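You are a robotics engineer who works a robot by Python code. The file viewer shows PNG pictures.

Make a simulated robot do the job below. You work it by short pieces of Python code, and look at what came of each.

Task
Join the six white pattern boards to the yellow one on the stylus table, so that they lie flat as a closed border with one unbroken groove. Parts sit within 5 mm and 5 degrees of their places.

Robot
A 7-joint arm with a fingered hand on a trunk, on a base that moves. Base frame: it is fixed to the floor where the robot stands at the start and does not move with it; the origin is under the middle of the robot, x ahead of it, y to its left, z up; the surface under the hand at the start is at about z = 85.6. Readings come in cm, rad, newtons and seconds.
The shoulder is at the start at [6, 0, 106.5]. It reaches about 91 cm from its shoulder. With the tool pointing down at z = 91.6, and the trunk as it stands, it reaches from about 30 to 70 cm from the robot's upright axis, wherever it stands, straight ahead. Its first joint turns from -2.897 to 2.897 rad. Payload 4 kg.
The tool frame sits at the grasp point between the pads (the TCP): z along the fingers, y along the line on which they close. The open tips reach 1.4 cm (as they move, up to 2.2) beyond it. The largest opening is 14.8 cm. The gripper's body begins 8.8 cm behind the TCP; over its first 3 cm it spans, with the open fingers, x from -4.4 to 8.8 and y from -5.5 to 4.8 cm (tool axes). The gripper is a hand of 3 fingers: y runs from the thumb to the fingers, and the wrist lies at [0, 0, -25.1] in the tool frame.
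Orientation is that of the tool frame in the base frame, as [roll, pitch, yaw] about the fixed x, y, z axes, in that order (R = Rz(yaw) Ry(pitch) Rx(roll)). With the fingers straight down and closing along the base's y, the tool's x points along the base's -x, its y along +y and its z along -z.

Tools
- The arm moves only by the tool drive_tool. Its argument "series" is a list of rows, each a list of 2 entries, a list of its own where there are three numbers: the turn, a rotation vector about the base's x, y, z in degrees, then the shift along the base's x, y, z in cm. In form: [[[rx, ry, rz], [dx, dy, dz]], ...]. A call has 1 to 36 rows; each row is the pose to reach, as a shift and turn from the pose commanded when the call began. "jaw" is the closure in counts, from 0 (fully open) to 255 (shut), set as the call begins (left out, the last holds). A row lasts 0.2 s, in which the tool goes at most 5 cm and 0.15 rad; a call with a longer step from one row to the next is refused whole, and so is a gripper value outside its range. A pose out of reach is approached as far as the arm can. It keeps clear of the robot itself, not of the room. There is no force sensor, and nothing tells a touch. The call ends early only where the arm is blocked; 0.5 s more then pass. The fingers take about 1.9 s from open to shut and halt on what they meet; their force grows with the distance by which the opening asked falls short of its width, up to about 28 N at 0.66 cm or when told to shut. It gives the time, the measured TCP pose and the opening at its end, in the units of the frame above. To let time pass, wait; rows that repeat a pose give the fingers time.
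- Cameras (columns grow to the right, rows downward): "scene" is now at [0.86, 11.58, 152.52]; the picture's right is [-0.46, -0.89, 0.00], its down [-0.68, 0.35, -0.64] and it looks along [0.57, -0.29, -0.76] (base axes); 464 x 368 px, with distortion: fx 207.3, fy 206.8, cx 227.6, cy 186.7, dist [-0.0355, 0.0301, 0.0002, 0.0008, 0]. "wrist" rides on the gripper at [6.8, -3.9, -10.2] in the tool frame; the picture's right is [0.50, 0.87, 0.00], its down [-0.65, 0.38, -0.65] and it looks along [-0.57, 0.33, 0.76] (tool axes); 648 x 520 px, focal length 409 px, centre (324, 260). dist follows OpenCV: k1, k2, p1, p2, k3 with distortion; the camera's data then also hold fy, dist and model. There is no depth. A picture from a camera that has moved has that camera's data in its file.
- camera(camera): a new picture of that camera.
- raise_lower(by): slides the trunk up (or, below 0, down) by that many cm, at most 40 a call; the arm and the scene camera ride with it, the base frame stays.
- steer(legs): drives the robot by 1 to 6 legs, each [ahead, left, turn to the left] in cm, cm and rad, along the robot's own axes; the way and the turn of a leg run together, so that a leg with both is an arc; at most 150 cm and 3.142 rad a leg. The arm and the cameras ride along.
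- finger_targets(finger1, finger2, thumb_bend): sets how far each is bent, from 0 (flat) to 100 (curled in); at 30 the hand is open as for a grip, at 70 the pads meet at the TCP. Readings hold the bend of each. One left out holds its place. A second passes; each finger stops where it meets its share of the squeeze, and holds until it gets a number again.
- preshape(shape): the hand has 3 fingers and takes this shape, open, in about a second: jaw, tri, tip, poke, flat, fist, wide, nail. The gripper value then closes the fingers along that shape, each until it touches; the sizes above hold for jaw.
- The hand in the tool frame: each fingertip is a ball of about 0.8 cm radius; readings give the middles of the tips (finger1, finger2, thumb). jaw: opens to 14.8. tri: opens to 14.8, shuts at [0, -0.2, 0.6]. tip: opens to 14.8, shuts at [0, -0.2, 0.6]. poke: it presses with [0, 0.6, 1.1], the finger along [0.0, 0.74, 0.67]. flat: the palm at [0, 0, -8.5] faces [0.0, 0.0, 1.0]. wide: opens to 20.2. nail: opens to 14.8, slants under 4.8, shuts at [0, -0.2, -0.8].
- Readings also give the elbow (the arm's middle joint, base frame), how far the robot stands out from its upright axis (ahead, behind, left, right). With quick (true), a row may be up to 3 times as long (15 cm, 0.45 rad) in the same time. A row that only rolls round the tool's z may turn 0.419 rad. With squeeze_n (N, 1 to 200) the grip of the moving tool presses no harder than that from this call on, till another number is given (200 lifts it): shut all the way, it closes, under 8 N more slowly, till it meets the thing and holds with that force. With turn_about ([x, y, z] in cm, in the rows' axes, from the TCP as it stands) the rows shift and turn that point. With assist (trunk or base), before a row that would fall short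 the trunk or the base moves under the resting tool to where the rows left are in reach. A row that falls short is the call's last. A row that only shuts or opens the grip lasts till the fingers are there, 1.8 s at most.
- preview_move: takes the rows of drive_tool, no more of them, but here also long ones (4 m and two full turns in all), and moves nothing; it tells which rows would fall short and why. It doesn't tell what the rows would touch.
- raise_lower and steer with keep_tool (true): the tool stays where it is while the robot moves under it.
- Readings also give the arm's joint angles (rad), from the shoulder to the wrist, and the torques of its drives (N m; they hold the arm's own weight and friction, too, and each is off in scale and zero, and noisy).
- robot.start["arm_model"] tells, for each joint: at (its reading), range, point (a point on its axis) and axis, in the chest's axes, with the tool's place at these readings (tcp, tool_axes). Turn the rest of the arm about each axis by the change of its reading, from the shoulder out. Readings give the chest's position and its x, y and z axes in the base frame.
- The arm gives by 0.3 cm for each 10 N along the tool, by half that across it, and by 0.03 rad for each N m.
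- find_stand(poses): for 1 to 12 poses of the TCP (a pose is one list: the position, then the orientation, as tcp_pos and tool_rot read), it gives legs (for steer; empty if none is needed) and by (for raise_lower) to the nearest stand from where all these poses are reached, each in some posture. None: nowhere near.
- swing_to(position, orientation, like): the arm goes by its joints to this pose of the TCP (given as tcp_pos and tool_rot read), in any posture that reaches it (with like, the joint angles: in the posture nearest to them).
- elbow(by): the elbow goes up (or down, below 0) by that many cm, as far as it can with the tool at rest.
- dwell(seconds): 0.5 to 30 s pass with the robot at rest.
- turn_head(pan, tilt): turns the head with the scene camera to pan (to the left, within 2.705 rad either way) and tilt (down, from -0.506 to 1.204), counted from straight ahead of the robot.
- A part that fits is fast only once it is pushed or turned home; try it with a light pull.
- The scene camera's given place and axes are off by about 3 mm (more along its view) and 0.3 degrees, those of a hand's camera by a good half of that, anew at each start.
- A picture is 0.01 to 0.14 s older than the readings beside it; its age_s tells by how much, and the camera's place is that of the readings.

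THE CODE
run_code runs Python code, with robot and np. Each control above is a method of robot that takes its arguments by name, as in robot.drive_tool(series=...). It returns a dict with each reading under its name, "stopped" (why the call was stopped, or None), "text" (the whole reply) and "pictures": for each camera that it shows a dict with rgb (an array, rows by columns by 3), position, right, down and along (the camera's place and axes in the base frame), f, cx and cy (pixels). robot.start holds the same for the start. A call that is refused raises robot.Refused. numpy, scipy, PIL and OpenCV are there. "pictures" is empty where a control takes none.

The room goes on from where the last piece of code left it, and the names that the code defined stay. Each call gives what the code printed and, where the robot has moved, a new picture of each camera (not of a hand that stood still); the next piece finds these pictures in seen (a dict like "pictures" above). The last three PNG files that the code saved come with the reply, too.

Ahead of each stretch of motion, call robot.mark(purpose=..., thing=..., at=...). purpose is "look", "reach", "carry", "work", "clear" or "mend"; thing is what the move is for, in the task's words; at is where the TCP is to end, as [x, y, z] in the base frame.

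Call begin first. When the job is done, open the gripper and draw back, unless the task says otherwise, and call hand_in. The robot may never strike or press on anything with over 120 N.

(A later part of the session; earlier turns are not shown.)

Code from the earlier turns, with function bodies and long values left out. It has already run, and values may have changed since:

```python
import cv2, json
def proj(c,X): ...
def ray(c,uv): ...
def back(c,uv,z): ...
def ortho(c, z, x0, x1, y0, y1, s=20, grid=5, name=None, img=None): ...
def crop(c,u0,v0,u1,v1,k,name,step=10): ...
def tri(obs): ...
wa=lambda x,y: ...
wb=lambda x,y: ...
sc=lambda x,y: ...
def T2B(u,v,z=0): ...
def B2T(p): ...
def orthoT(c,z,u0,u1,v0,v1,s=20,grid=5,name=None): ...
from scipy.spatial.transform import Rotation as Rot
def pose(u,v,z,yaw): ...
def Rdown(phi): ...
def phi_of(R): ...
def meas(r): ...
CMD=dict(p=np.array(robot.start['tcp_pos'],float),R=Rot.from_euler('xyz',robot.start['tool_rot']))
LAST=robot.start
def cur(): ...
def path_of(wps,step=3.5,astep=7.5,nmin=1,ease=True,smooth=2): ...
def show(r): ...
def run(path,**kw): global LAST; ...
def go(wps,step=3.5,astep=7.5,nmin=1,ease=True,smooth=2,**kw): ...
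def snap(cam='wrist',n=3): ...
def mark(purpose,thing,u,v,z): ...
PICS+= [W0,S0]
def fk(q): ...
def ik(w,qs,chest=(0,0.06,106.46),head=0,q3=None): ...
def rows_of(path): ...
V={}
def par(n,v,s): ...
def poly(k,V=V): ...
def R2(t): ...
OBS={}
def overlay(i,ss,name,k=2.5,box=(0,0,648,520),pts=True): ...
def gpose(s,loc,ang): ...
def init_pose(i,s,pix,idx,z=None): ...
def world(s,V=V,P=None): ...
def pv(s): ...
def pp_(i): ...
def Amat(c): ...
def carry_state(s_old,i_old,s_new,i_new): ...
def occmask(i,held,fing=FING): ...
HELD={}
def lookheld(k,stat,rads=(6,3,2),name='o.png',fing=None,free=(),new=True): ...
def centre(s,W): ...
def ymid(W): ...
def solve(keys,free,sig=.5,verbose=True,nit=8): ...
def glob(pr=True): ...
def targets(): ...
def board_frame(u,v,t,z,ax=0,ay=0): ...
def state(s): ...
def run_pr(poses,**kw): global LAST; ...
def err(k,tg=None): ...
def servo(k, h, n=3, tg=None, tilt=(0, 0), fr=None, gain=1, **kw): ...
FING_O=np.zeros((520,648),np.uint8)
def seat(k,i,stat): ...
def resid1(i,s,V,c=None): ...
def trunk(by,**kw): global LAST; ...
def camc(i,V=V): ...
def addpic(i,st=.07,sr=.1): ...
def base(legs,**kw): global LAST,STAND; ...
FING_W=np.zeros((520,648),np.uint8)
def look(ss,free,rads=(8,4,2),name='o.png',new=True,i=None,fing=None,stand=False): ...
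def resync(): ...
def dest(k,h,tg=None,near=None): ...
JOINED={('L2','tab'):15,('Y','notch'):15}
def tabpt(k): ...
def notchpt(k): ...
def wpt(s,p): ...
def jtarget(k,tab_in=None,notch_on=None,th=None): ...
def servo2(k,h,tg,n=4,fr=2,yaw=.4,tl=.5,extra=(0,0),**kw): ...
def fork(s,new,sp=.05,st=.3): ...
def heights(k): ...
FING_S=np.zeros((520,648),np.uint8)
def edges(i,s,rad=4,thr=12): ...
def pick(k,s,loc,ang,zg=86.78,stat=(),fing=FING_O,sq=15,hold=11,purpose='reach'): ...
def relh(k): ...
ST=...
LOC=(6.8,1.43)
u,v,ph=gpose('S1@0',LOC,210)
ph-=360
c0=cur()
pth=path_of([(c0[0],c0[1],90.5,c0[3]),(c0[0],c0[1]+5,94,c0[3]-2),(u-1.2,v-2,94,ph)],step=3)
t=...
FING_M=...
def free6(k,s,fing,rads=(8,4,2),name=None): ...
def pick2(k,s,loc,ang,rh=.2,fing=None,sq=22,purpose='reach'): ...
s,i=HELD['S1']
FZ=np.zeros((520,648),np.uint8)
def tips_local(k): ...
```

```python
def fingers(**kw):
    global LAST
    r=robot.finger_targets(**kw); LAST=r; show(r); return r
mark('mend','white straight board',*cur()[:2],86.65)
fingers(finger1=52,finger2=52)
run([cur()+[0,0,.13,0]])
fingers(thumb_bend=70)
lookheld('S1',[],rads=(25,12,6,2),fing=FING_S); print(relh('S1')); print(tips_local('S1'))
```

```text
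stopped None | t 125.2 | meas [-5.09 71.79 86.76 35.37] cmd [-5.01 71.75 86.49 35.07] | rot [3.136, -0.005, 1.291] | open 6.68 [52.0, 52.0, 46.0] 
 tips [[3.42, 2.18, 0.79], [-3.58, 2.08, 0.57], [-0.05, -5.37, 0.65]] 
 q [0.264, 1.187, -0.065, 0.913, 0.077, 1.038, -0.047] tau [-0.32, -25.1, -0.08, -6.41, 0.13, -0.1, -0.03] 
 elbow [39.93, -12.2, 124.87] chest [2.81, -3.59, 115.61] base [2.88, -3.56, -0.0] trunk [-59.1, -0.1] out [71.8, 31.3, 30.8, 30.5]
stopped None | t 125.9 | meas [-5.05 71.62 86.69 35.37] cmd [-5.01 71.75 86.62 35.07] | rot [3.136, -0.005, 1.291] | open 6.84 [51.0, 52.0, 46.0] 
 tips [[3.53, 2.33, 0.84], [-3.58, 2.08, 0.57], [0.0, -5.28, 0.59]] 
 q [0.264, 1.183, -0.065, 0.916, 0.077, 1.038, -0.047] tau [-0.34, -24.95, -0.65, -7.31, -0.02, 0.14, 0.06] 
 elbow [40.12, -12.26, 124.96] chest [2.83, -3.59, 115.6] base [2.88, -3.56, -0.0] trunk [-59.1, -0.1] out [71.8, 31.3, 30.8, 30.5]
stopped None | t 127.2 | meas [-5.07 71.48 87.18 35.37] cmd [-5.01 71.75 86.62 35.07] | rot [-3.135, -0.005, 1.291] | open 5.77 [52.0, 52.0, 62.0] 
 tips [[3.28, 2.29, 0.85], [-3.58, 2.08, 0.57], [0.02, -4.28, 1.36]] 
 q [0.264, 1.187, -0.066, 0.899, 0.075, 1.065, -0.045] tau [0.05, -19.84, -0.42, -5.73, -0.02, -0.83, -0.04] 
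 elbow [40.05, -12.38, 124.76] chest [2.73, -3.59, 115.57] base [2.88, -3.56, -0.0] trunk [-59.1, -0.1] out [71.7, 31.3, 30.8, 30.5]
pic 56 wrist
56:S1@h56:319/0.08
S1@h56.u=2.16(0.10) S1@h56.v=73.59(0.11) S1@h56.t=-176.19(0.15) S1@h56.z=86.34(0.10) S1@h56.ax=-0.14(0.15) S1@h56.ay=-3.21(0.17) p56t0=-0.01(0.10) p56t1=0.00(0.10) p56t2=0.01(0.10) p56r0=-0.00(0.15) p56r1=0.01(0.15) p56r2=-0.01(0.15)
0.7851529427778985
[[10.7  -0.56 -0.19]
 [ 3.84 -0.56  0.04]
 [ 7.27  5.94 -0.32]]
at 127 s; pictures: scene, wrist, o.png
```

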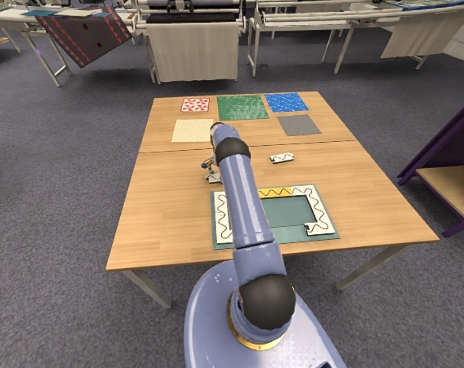

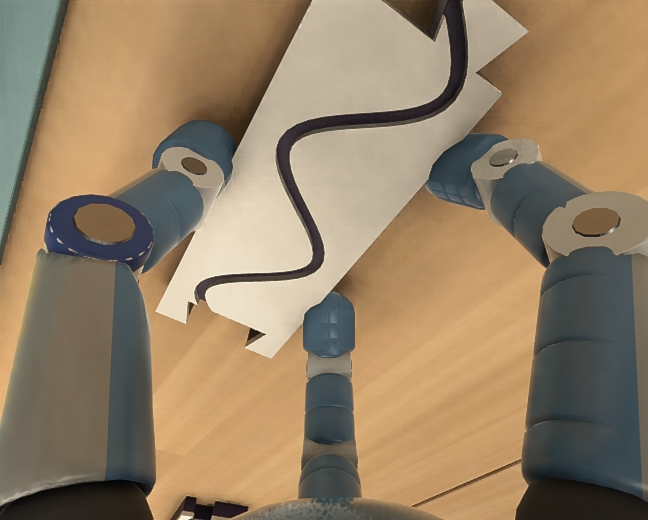

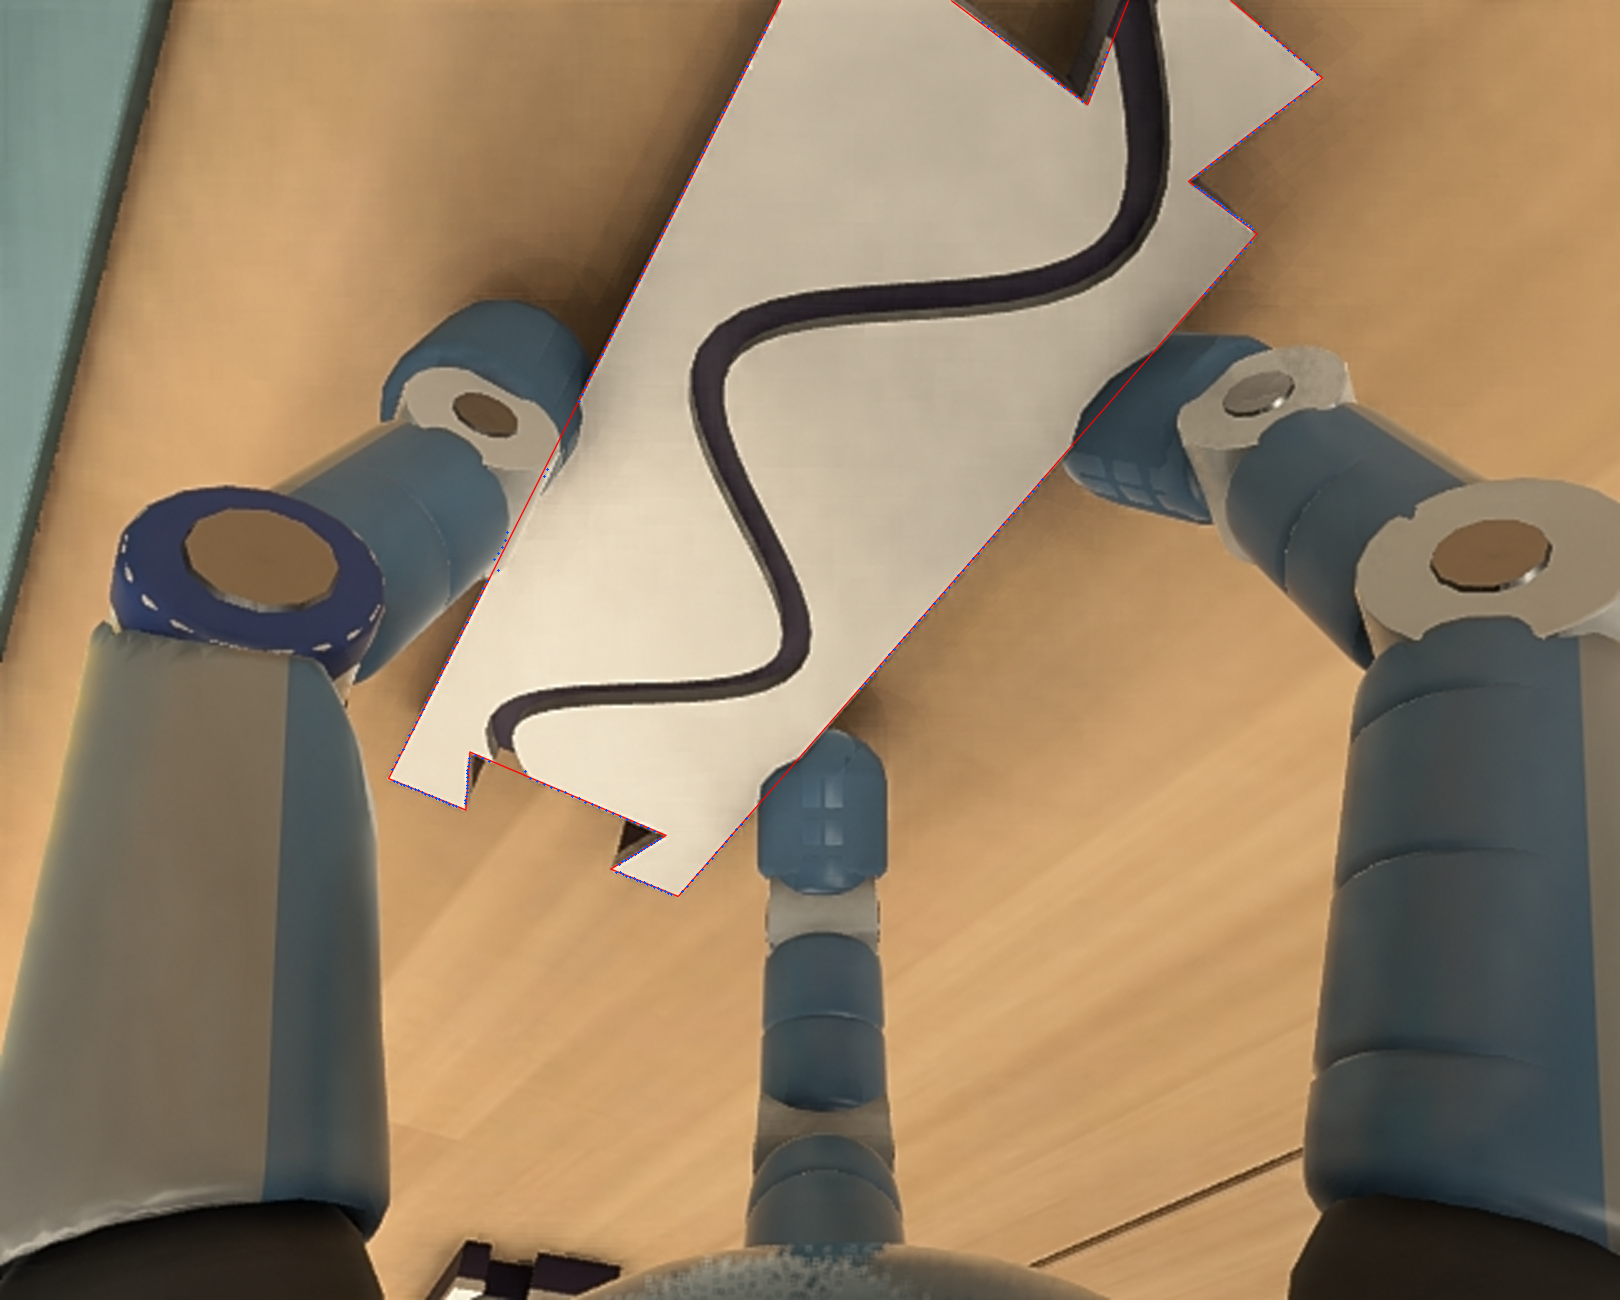

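```python
run([cur()+[0,0,.05,0]],jaw=100)
h,i=free6('S1',HELD['S1'][0],FING_O,rads=(25,12,6,2),name='o.png'); print(tips_local('S1'))
```

```text
stopped None | t 129.8 | meas [-5.11 71.73 86.76 35.43] cmd [-5.01 71.75 86.67 35.07] | rot [3.136, -0.003, 1.292] | open 9.23 [45.0, 45.0, 45.0] 
 tips [[4.63, 2.72, 0.65], [-4.59, 2.74, 0.65], [0.08, -5.35, 0.52]] 
 q [0.264, 1.183, -0.066, 0.915, 0.075, 1.04, -0.045] tau [-0.15, -25.5, -0.41, -6.94, 0.03, 0.12, 0.03] 
 elbow [39.99, -12.17, 124.67] chest [2.83, -3.54, 115.55] base [2.88, -3.56, -0.0] trunk [-59.1, -0.1] out [72.2, 31.3, 30.8, 30.5]
pic 57 wrist
57:S1@h57:364/0.06
S1@h57.u=1.88(0.02) S1@h57.v=73.93(0.03) S1@h57.t=-175.85(0.10) S1@h57.z=86.30(0.01) S1@h57.ax=0.02(0.05) S1@h57.ay=-0.02(0.05) p57t0=-0.00(0.00) p57t1=-0.00(0.00) p57t2=0.00(0.00) p57r0=-0.05(0.06) p57r1=0.09(0.07) p57r2=-0.00(0.10)
relh 0.39
[[11.83 -0.93 -0.17]
 [ 2.61 -1.16 -0.19]
 [ 7.1   7.04 -0.09]]
at 130 s; pictures: scene, wrist, o.png
```

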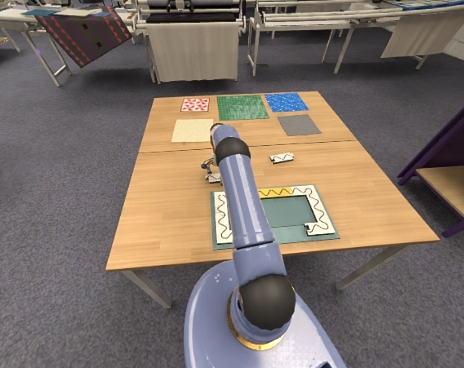

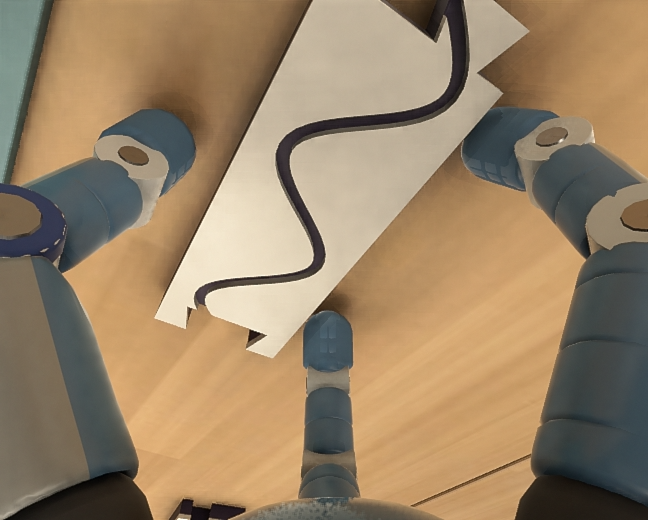

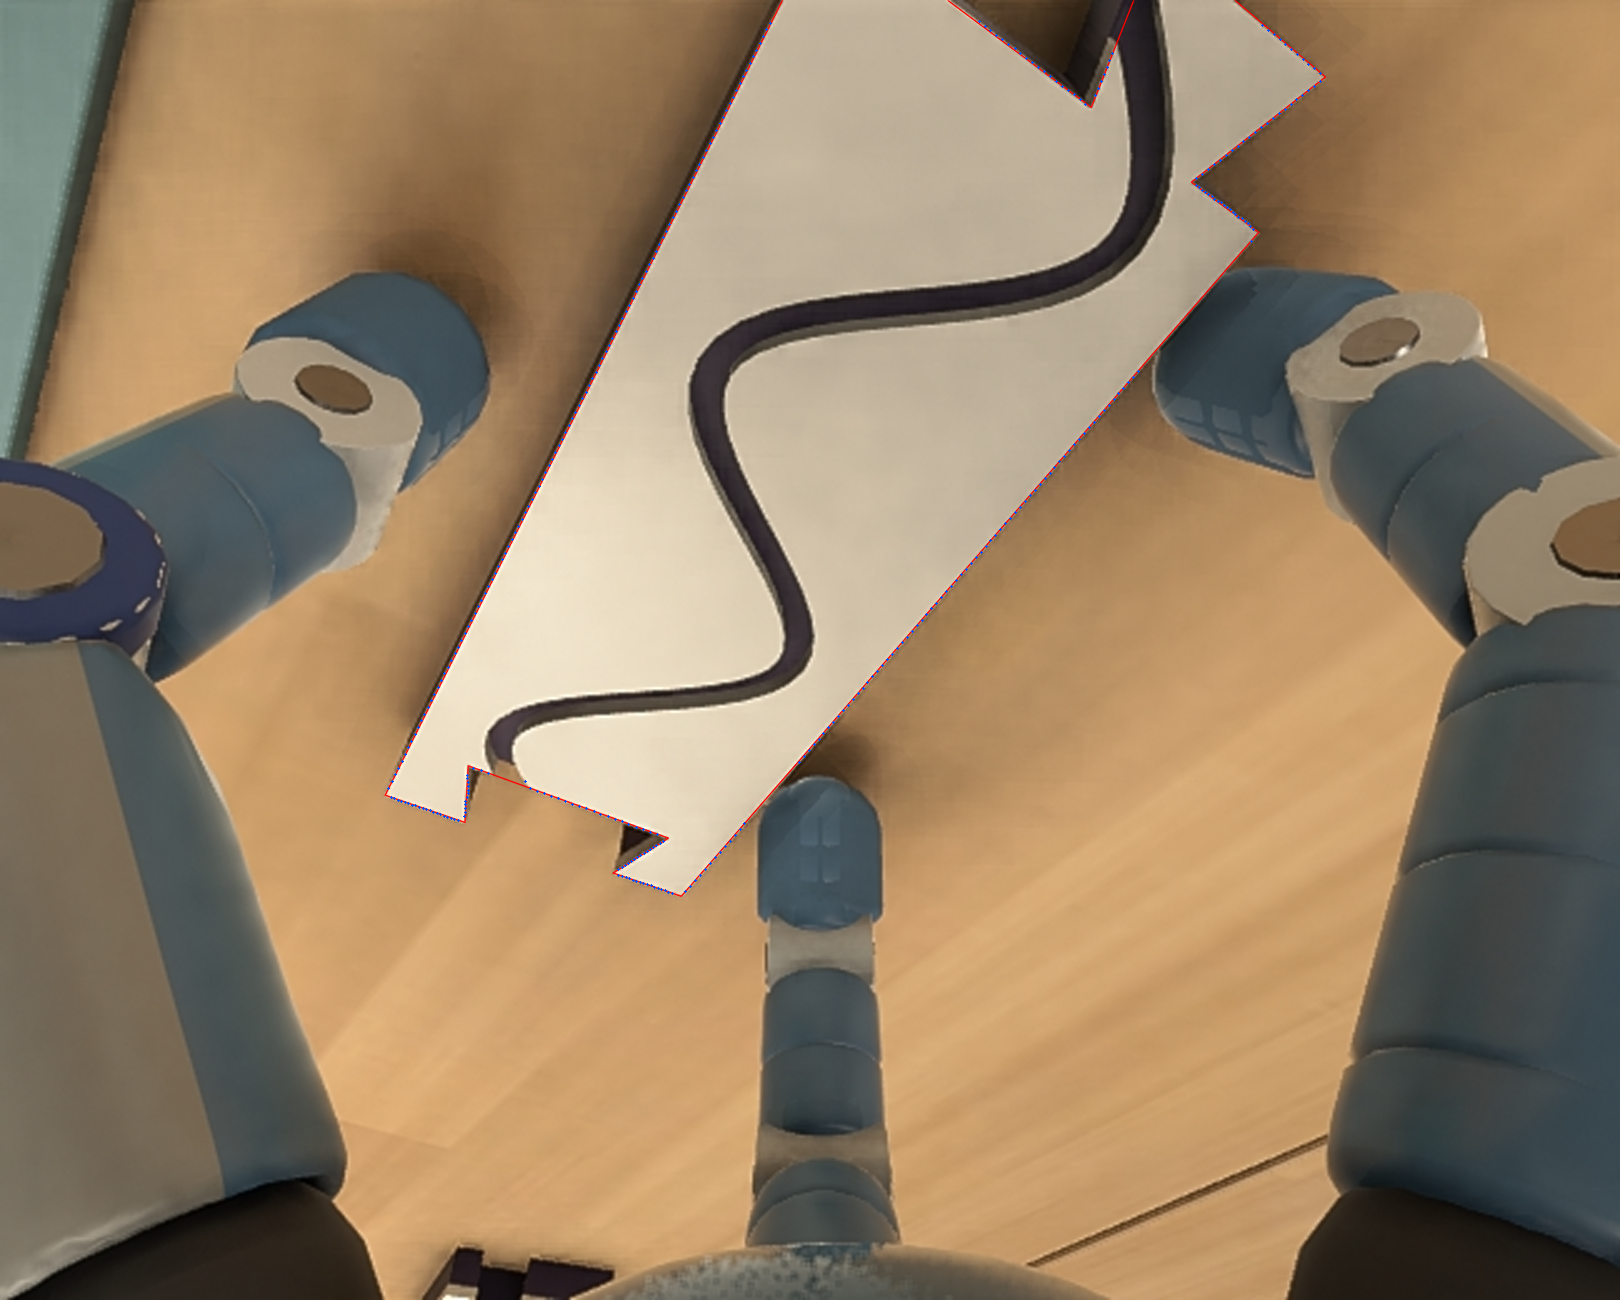

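```python
run([cur()]*4,jaw=255,squeeze_n=15)
lookheld('S1',[],rads=(20,10,5,2),fing=FING_S); print(relh('S1')); print(tips_local('S1'))
```

```text
stopped None | t 131.9 | meas [-5.1  71.72 86.72 35.43] cmd [-5.01 71.75 86.67 35.07] | rot [3.138, -0.003, 1.292] | open 6.2 [59.0, 59.0, 50.0] 
 tips [[2.45, 1.92, 0.46], [-2.53, 1.86, 0.46], [0.01, -4.36, 0.7]] 
 q [0.264, 1.183, -0.066, 0.915, 0.075, 1.04, -0.045] tau [0.05, -26.51, -0.32, -7.07, 0.06, 0.01, -0.01] 
 elbow [39.98, -12.27, 124.85] chest [2.83, -3.54, 115.55] base [2.88, -3.56, -0.0] trunk [-59.1, -0.1] out [71.7, 31.3, 30.8, 30.5]
pic 58 wrist
58:S1@h58:330/0.09
S1@h58.u=2.23(0.10) S1@h58.v=73.64(0.11) S1@h58.t=-175.96(0.15) S1@h58.z=86.34(0.10) S1@h58.ax=0.00(0.15) S1@h58.ay=-1.51(0.18) p58t0=0.00(0.10) p58t1=0.00(0.10) p58t2=-0.00(0.10) p58r0=-0.00(0.15) p58r1=-0.00(0.15) p58r2=0.00(0.15)
0.3093586546781637
[[ 9.95 -0.46 -0.16]
 [ 4.97 -0.52 -0.17]
 [ 7.36  5.76 -0.26]]
at 132 s; pictures: scene, wrist, o.png
```

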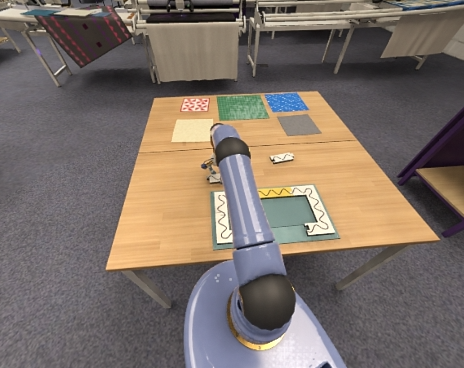

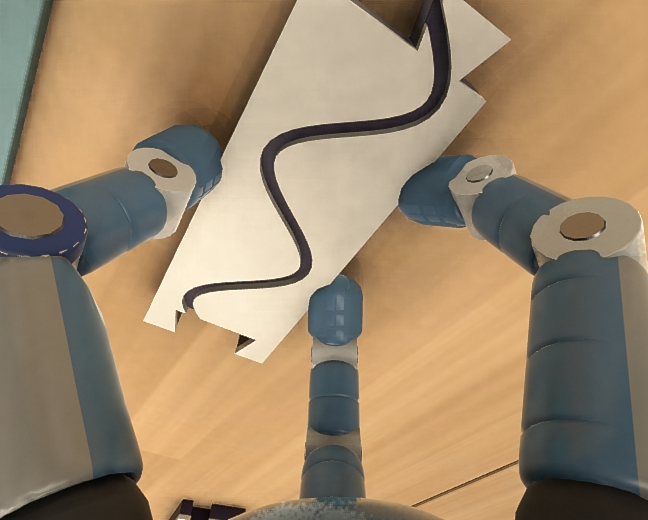

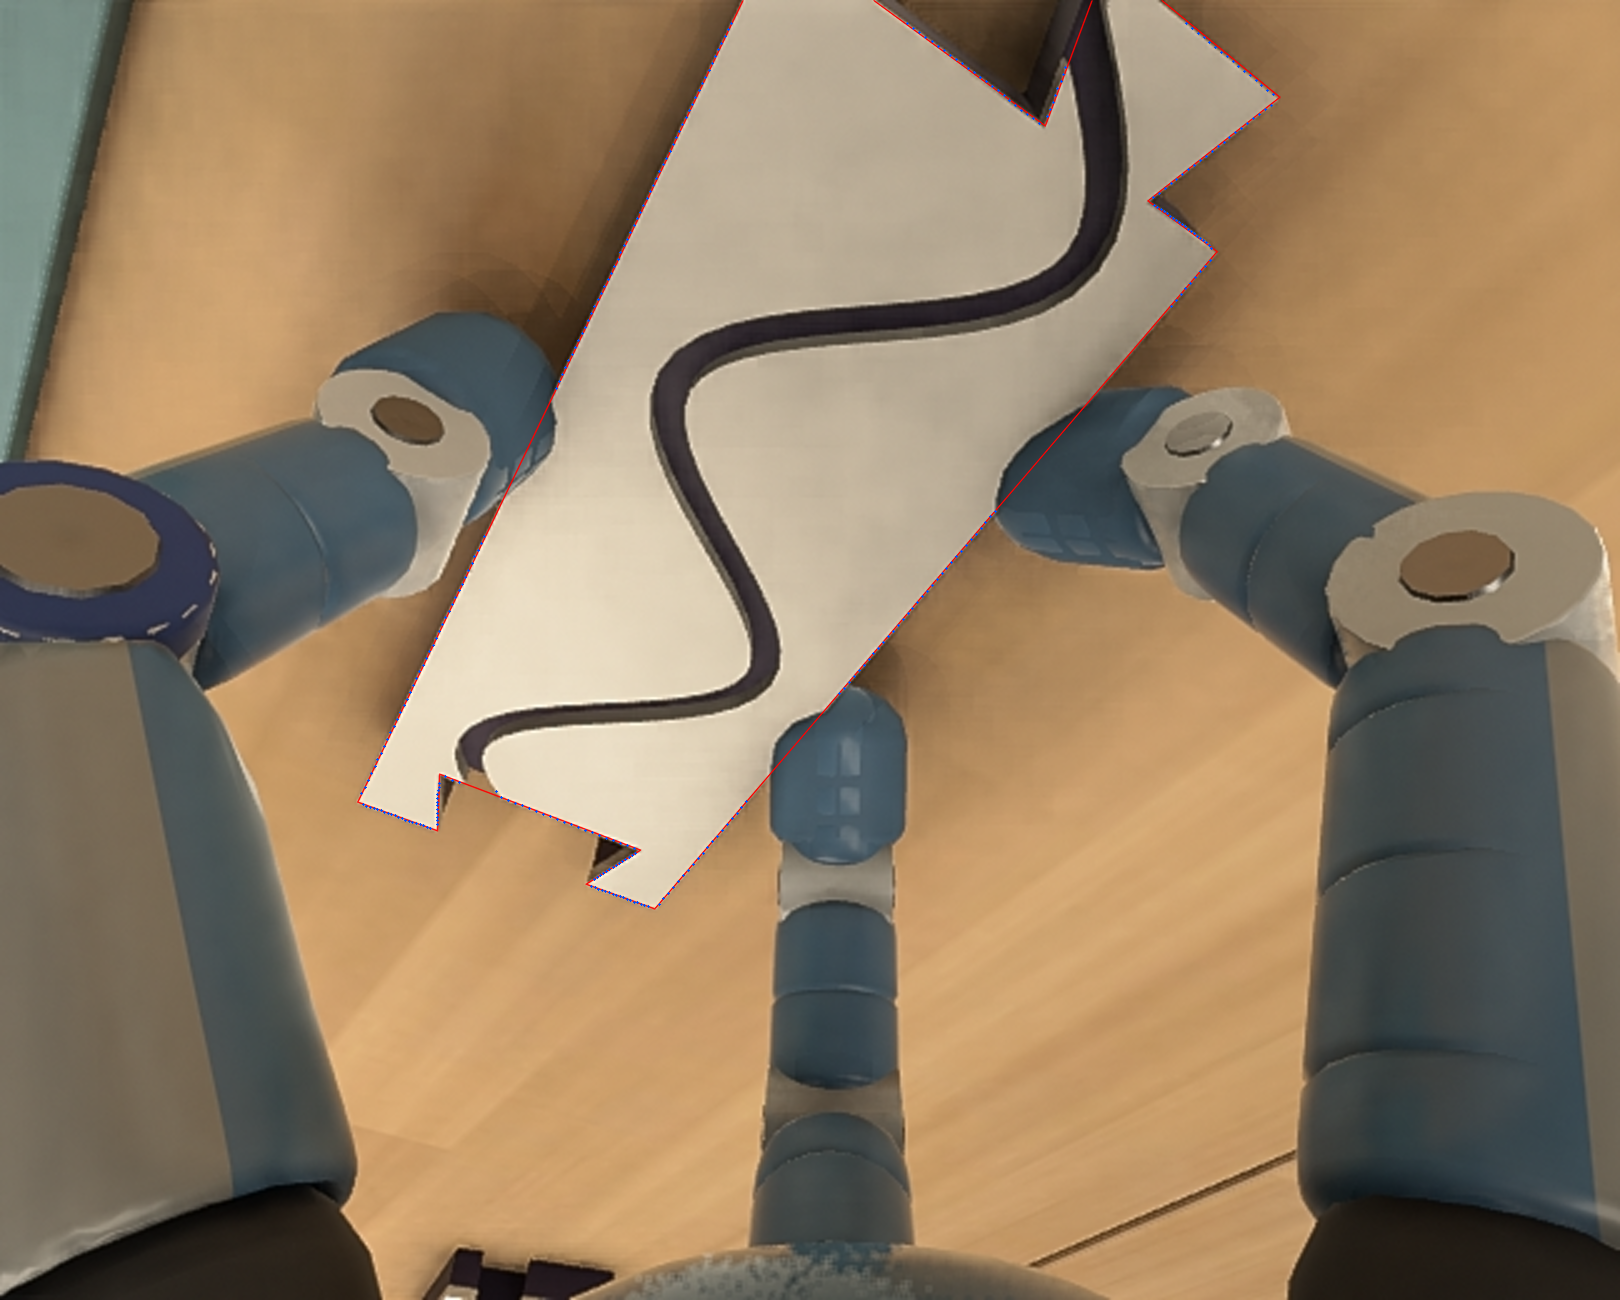

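```python
FING_S=np.zeros((520,648),np.uint8)
for pl in ([(0,180),(55,183),(120,158),(128,140),(172,120),(205,125),(230,155),(222,190),(176,244),(90,280),(116,340),(147,470),(156,520),(0,520)],
           [(648,190),(575,192),(520,175),(515,150),(440,150),(402,172),(392,205),(412,230),(475,245),(530,275),(520,340),(513,470),(513,520),(648,520)],
           [(304,298),(320,272),(348,268),(368,295),(370,495),(430,510),(430,520),(228,520),(228,510),(296,495)]): cv2.fillPoly(FING_S,[np.array(pl,np.int32)],1)
FING=FING_S
TG=jtarget('S1',notch_on='L1@1'); print(np.round(TG,3),np.round(targets()['S1'],3))
mark('carry','white straight board',9.3,36.8,87.3)
c0=cur(); r=run([c0+[0,0,z,0] for z in(.3,.9,1.7,2.5,3.1)])
lookheld('S1',[],rads=(12,6,2)); print(relh('S1')); print(tips_local('S1'))
```

```text
[ 2.062 35.305 -0.253] [ 2.167 35.442 -0.253]
stopped None | t 133.3 | meas [-5.13 71.53 89.89 35.43] cmd [-5.01 71.75 89.77 35.07] | rot [3.136, -0.003, 1.292] | open 6.13 [60.0, 59.0, 49.0] 
 tips [[2.29, 1.64, 0.64], [-2.54, 1.61, 0.43], [0.0, -4.58, 0.59]] 
 q [0.262, 1.122, -0.068, 0.934, 0.073, 1.082, -0.045] tau [-0.12, -25.22, -0.31, -7.8, 0.05, 0.19, 0.02] 
 elbow [39.63, -12.13, 126.82] chest [2.82, -3.54, 115.55] base [2.88, -3.56, -0.0] trunk [-59.1, -0.1] out [71.4, 31.3, 30.8, 30.5]
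pic 59 wrist
59:S1@h59:287/0.09
S1@h59.u=2.35(0.10) S1@h59.v=73.47(0.11) S1@h59.t=-174.64(0.15) S1@h59.z=89.52(0.10) S1@h59.ax=0.23(0.15) S1@h59.ay=-1.36(0.18) p59t0=0.00(0.10) p59t1=-0.00(0.10) p59t2=0.00(0.10) p59r0=-0.00(0.15) p59r1=0.00(0.15) p59r2=-0.00(0.15)
0.30292926189746083
[[ 9.93 -0.4  -0.36]
 [ 5.1  -0.38 -0.15]
 [ 7.63  5.81 -0.2 ]]
at 133 s; pictures: scene, wrist, o.png
```

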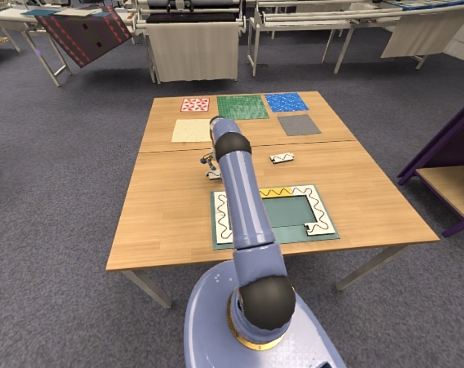

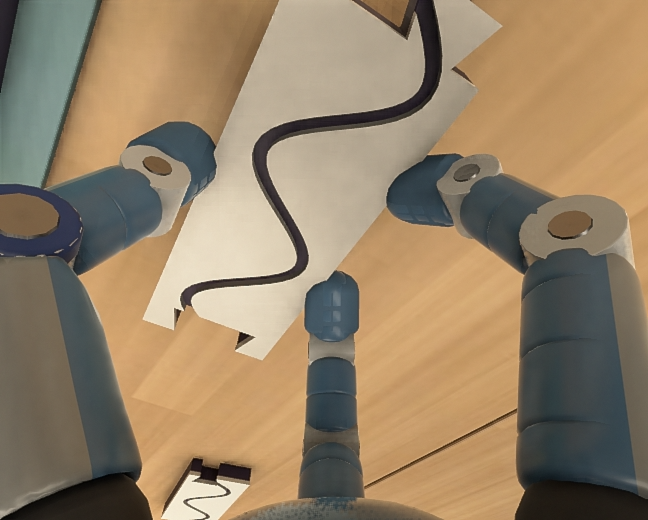

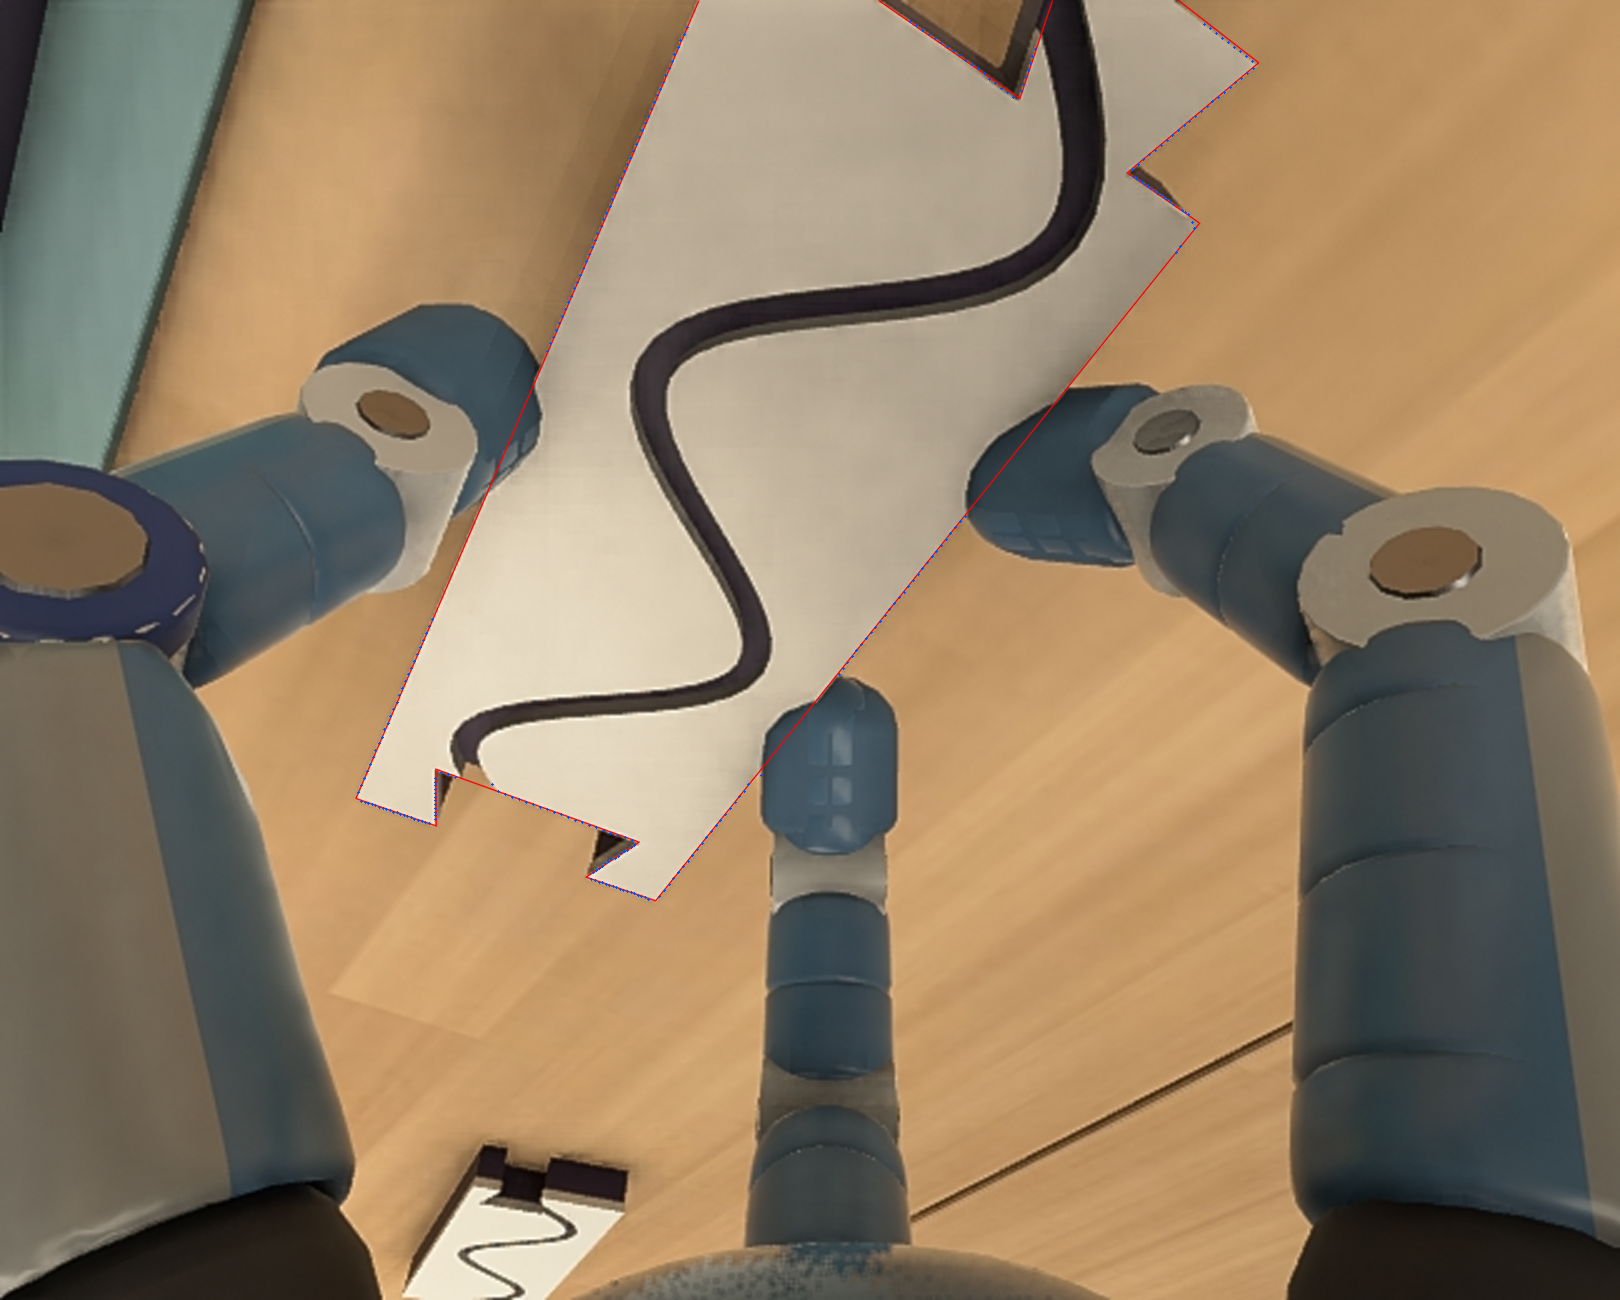

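```python
D=dest('S1',2.5,TG,near=-150); c0=cur(); print(D)
pth=path_of([(c0[0]+1,c0[1]-2.5,91,c0[3]-14),(D[0]-.5,D[1]+3,90.8,D[3]+14),D],step=2.5,astep=8.2,smooth=1)
t=robot.preview_move(series=rows_of(pth))['text']; print(len(pth),t)
if t.startswith('every'):
    r=run(pth)
    ST=['M@0','I@0','L1@1','L3@1d']
    lookheld('S1',ST,rads=(15,8,4,2)); err('S1',TG); print(tips_local('S1'))
```

```text
(np.float64(9.551587065980144), np.float64(36.298368421881534), np.float64(89.68016547149358), np.float64(-150.53546230008817))
25 every row is in reach
fingertips at the last pose, as now bent (base frame): [[28.0, -23.6, 89.3], [29.8, -19.1, 89.3], [34.6, -23.7, 89.1]]
stopped None | t 138.8 | meas [   9.38   36.28   89.66 -150.33] cmd [   9.55   36.3    89.68 -150.54] | rot [3.135, -0.007, -1.95] | open 6.18 [60.0, 59.0, 49.0] 
 tips [[2.2, 1.47, 0.49], [-2.49, 1.49, 0.42], [-0.01, -4.73, 0.64]] 
 q [0.023, 0.525, -0.742, 2.477, 0.932, 0.428, 1.941] tau [0.51, -11.5, -1.48, -3.24, 0.08, 0.0, -0.03] 
 elbow [27.9, -6.04, 143.42] chest [2.81, -3.53, 115.55] base [2.88, -3.56, -0.0] trunk [-59.1, -0.1] out [35.2, 31.3, 30.8, 30.5]
pic 60 wrist
60:S1@h60:283/0.09 60:M@0:4/0.23 60:I@0:15/0.16 60:L1@1:58/0.09
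S1@h60.u=1.88(0.05) S1@h60.v=35.45(0.01) S1@h60.t=-1.22(0.04) S1@h60.z=89.31(0.03) S1@h60.ax=0.40(0.11) S1@h60.ay=-1.62(0.21) p60t0=-0.03(0.04) p60t1=0.08(0.05) p60t2=0.05(0.05) p60r0=0.05(0.09) p60r1=-0.03(0.13) p60r2=-0.19(0.03)
  tab: off [-0.159 -0.094] above seat 2.49
  notch: off [-0.139  0.129] above seat 2.37
  mid: off [-0.133  0.089] above seat 2.38
  angle off -0.97 tilt [ 0.4  -1.62]
[[ 9.7  -0.44 -0.26]
 [ 5.01 -0.53 -0.19]
 [ 7.4   5.73 -0.27]]
at 139 s; pictures: scene, wrist, o.png
```

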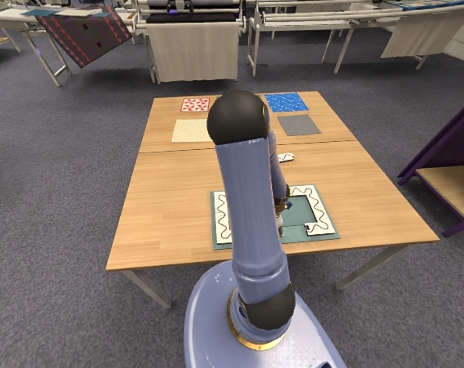

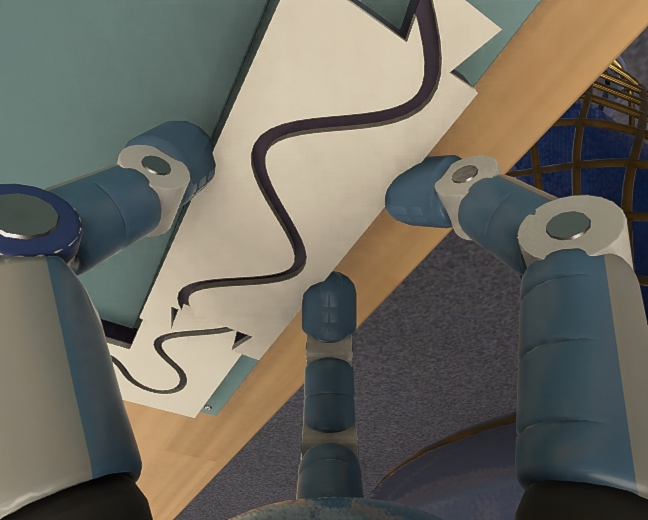

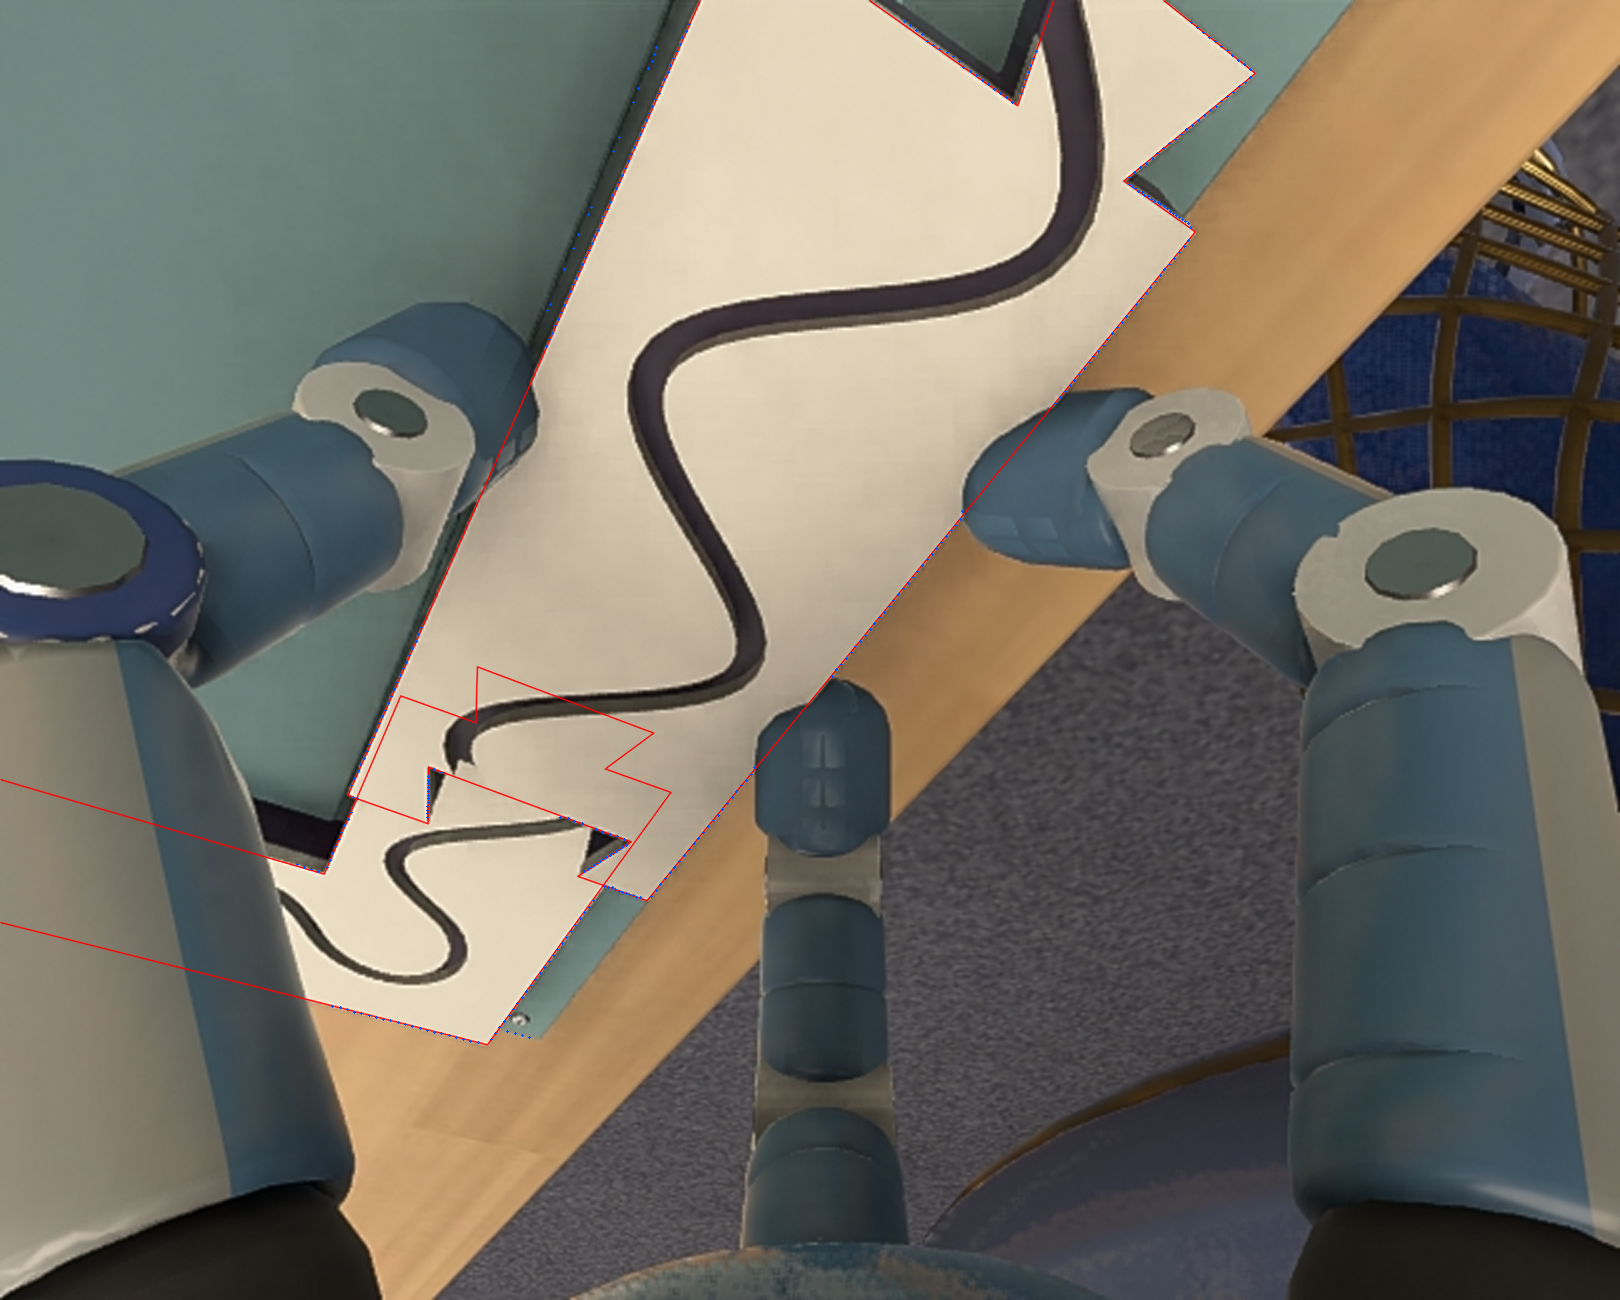

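```python
print(JOINED, HELD, ST)
print({k:round(v,3) for k,v in V.items() if k[0] in 'MI' or k.startswith('z')})
overlay(60,['S1@h60','L1@1','L3@1d'],'o.png')
```

```text
{('L2', 'tab'): 15, ('Y', 'notch'): 15, ('L4', 'tab'): 27, ('L2', 'notch'): 27, ('L3', 'notch'): 35, ('Y', 'tab'): 35, ('L1', 'notch'): 51, ('L3', 'tab'): 51} {'L2': ('L2@h14', 14), 'L4': ('L4@h27', 27), 'L3': ('L3@h35', 35), 'S2': ('S2@h40', 40), 'L1': ('L1@h51', 51), 'S1': ('S1@h60', 60)} ['M@0', 'I@0', 'L1@1', 'L3@1d']
{'zW': 86.332, 'zY': 86.933, 'zM': 85.477, 'zI': 85.73, 'M@0.u': -10.828, 'M@0.v': 33.635, 'M@0.t': -0.253, 'M.a': 50.893, 'M.b': 28.886, 'I@0.u': -3.68, 'I@0.v': 40.701, 'I@0.t': -0.253, 'I.a': 36.644, 'I.b': 14.679}
at 139 s; pictures: o.png
```

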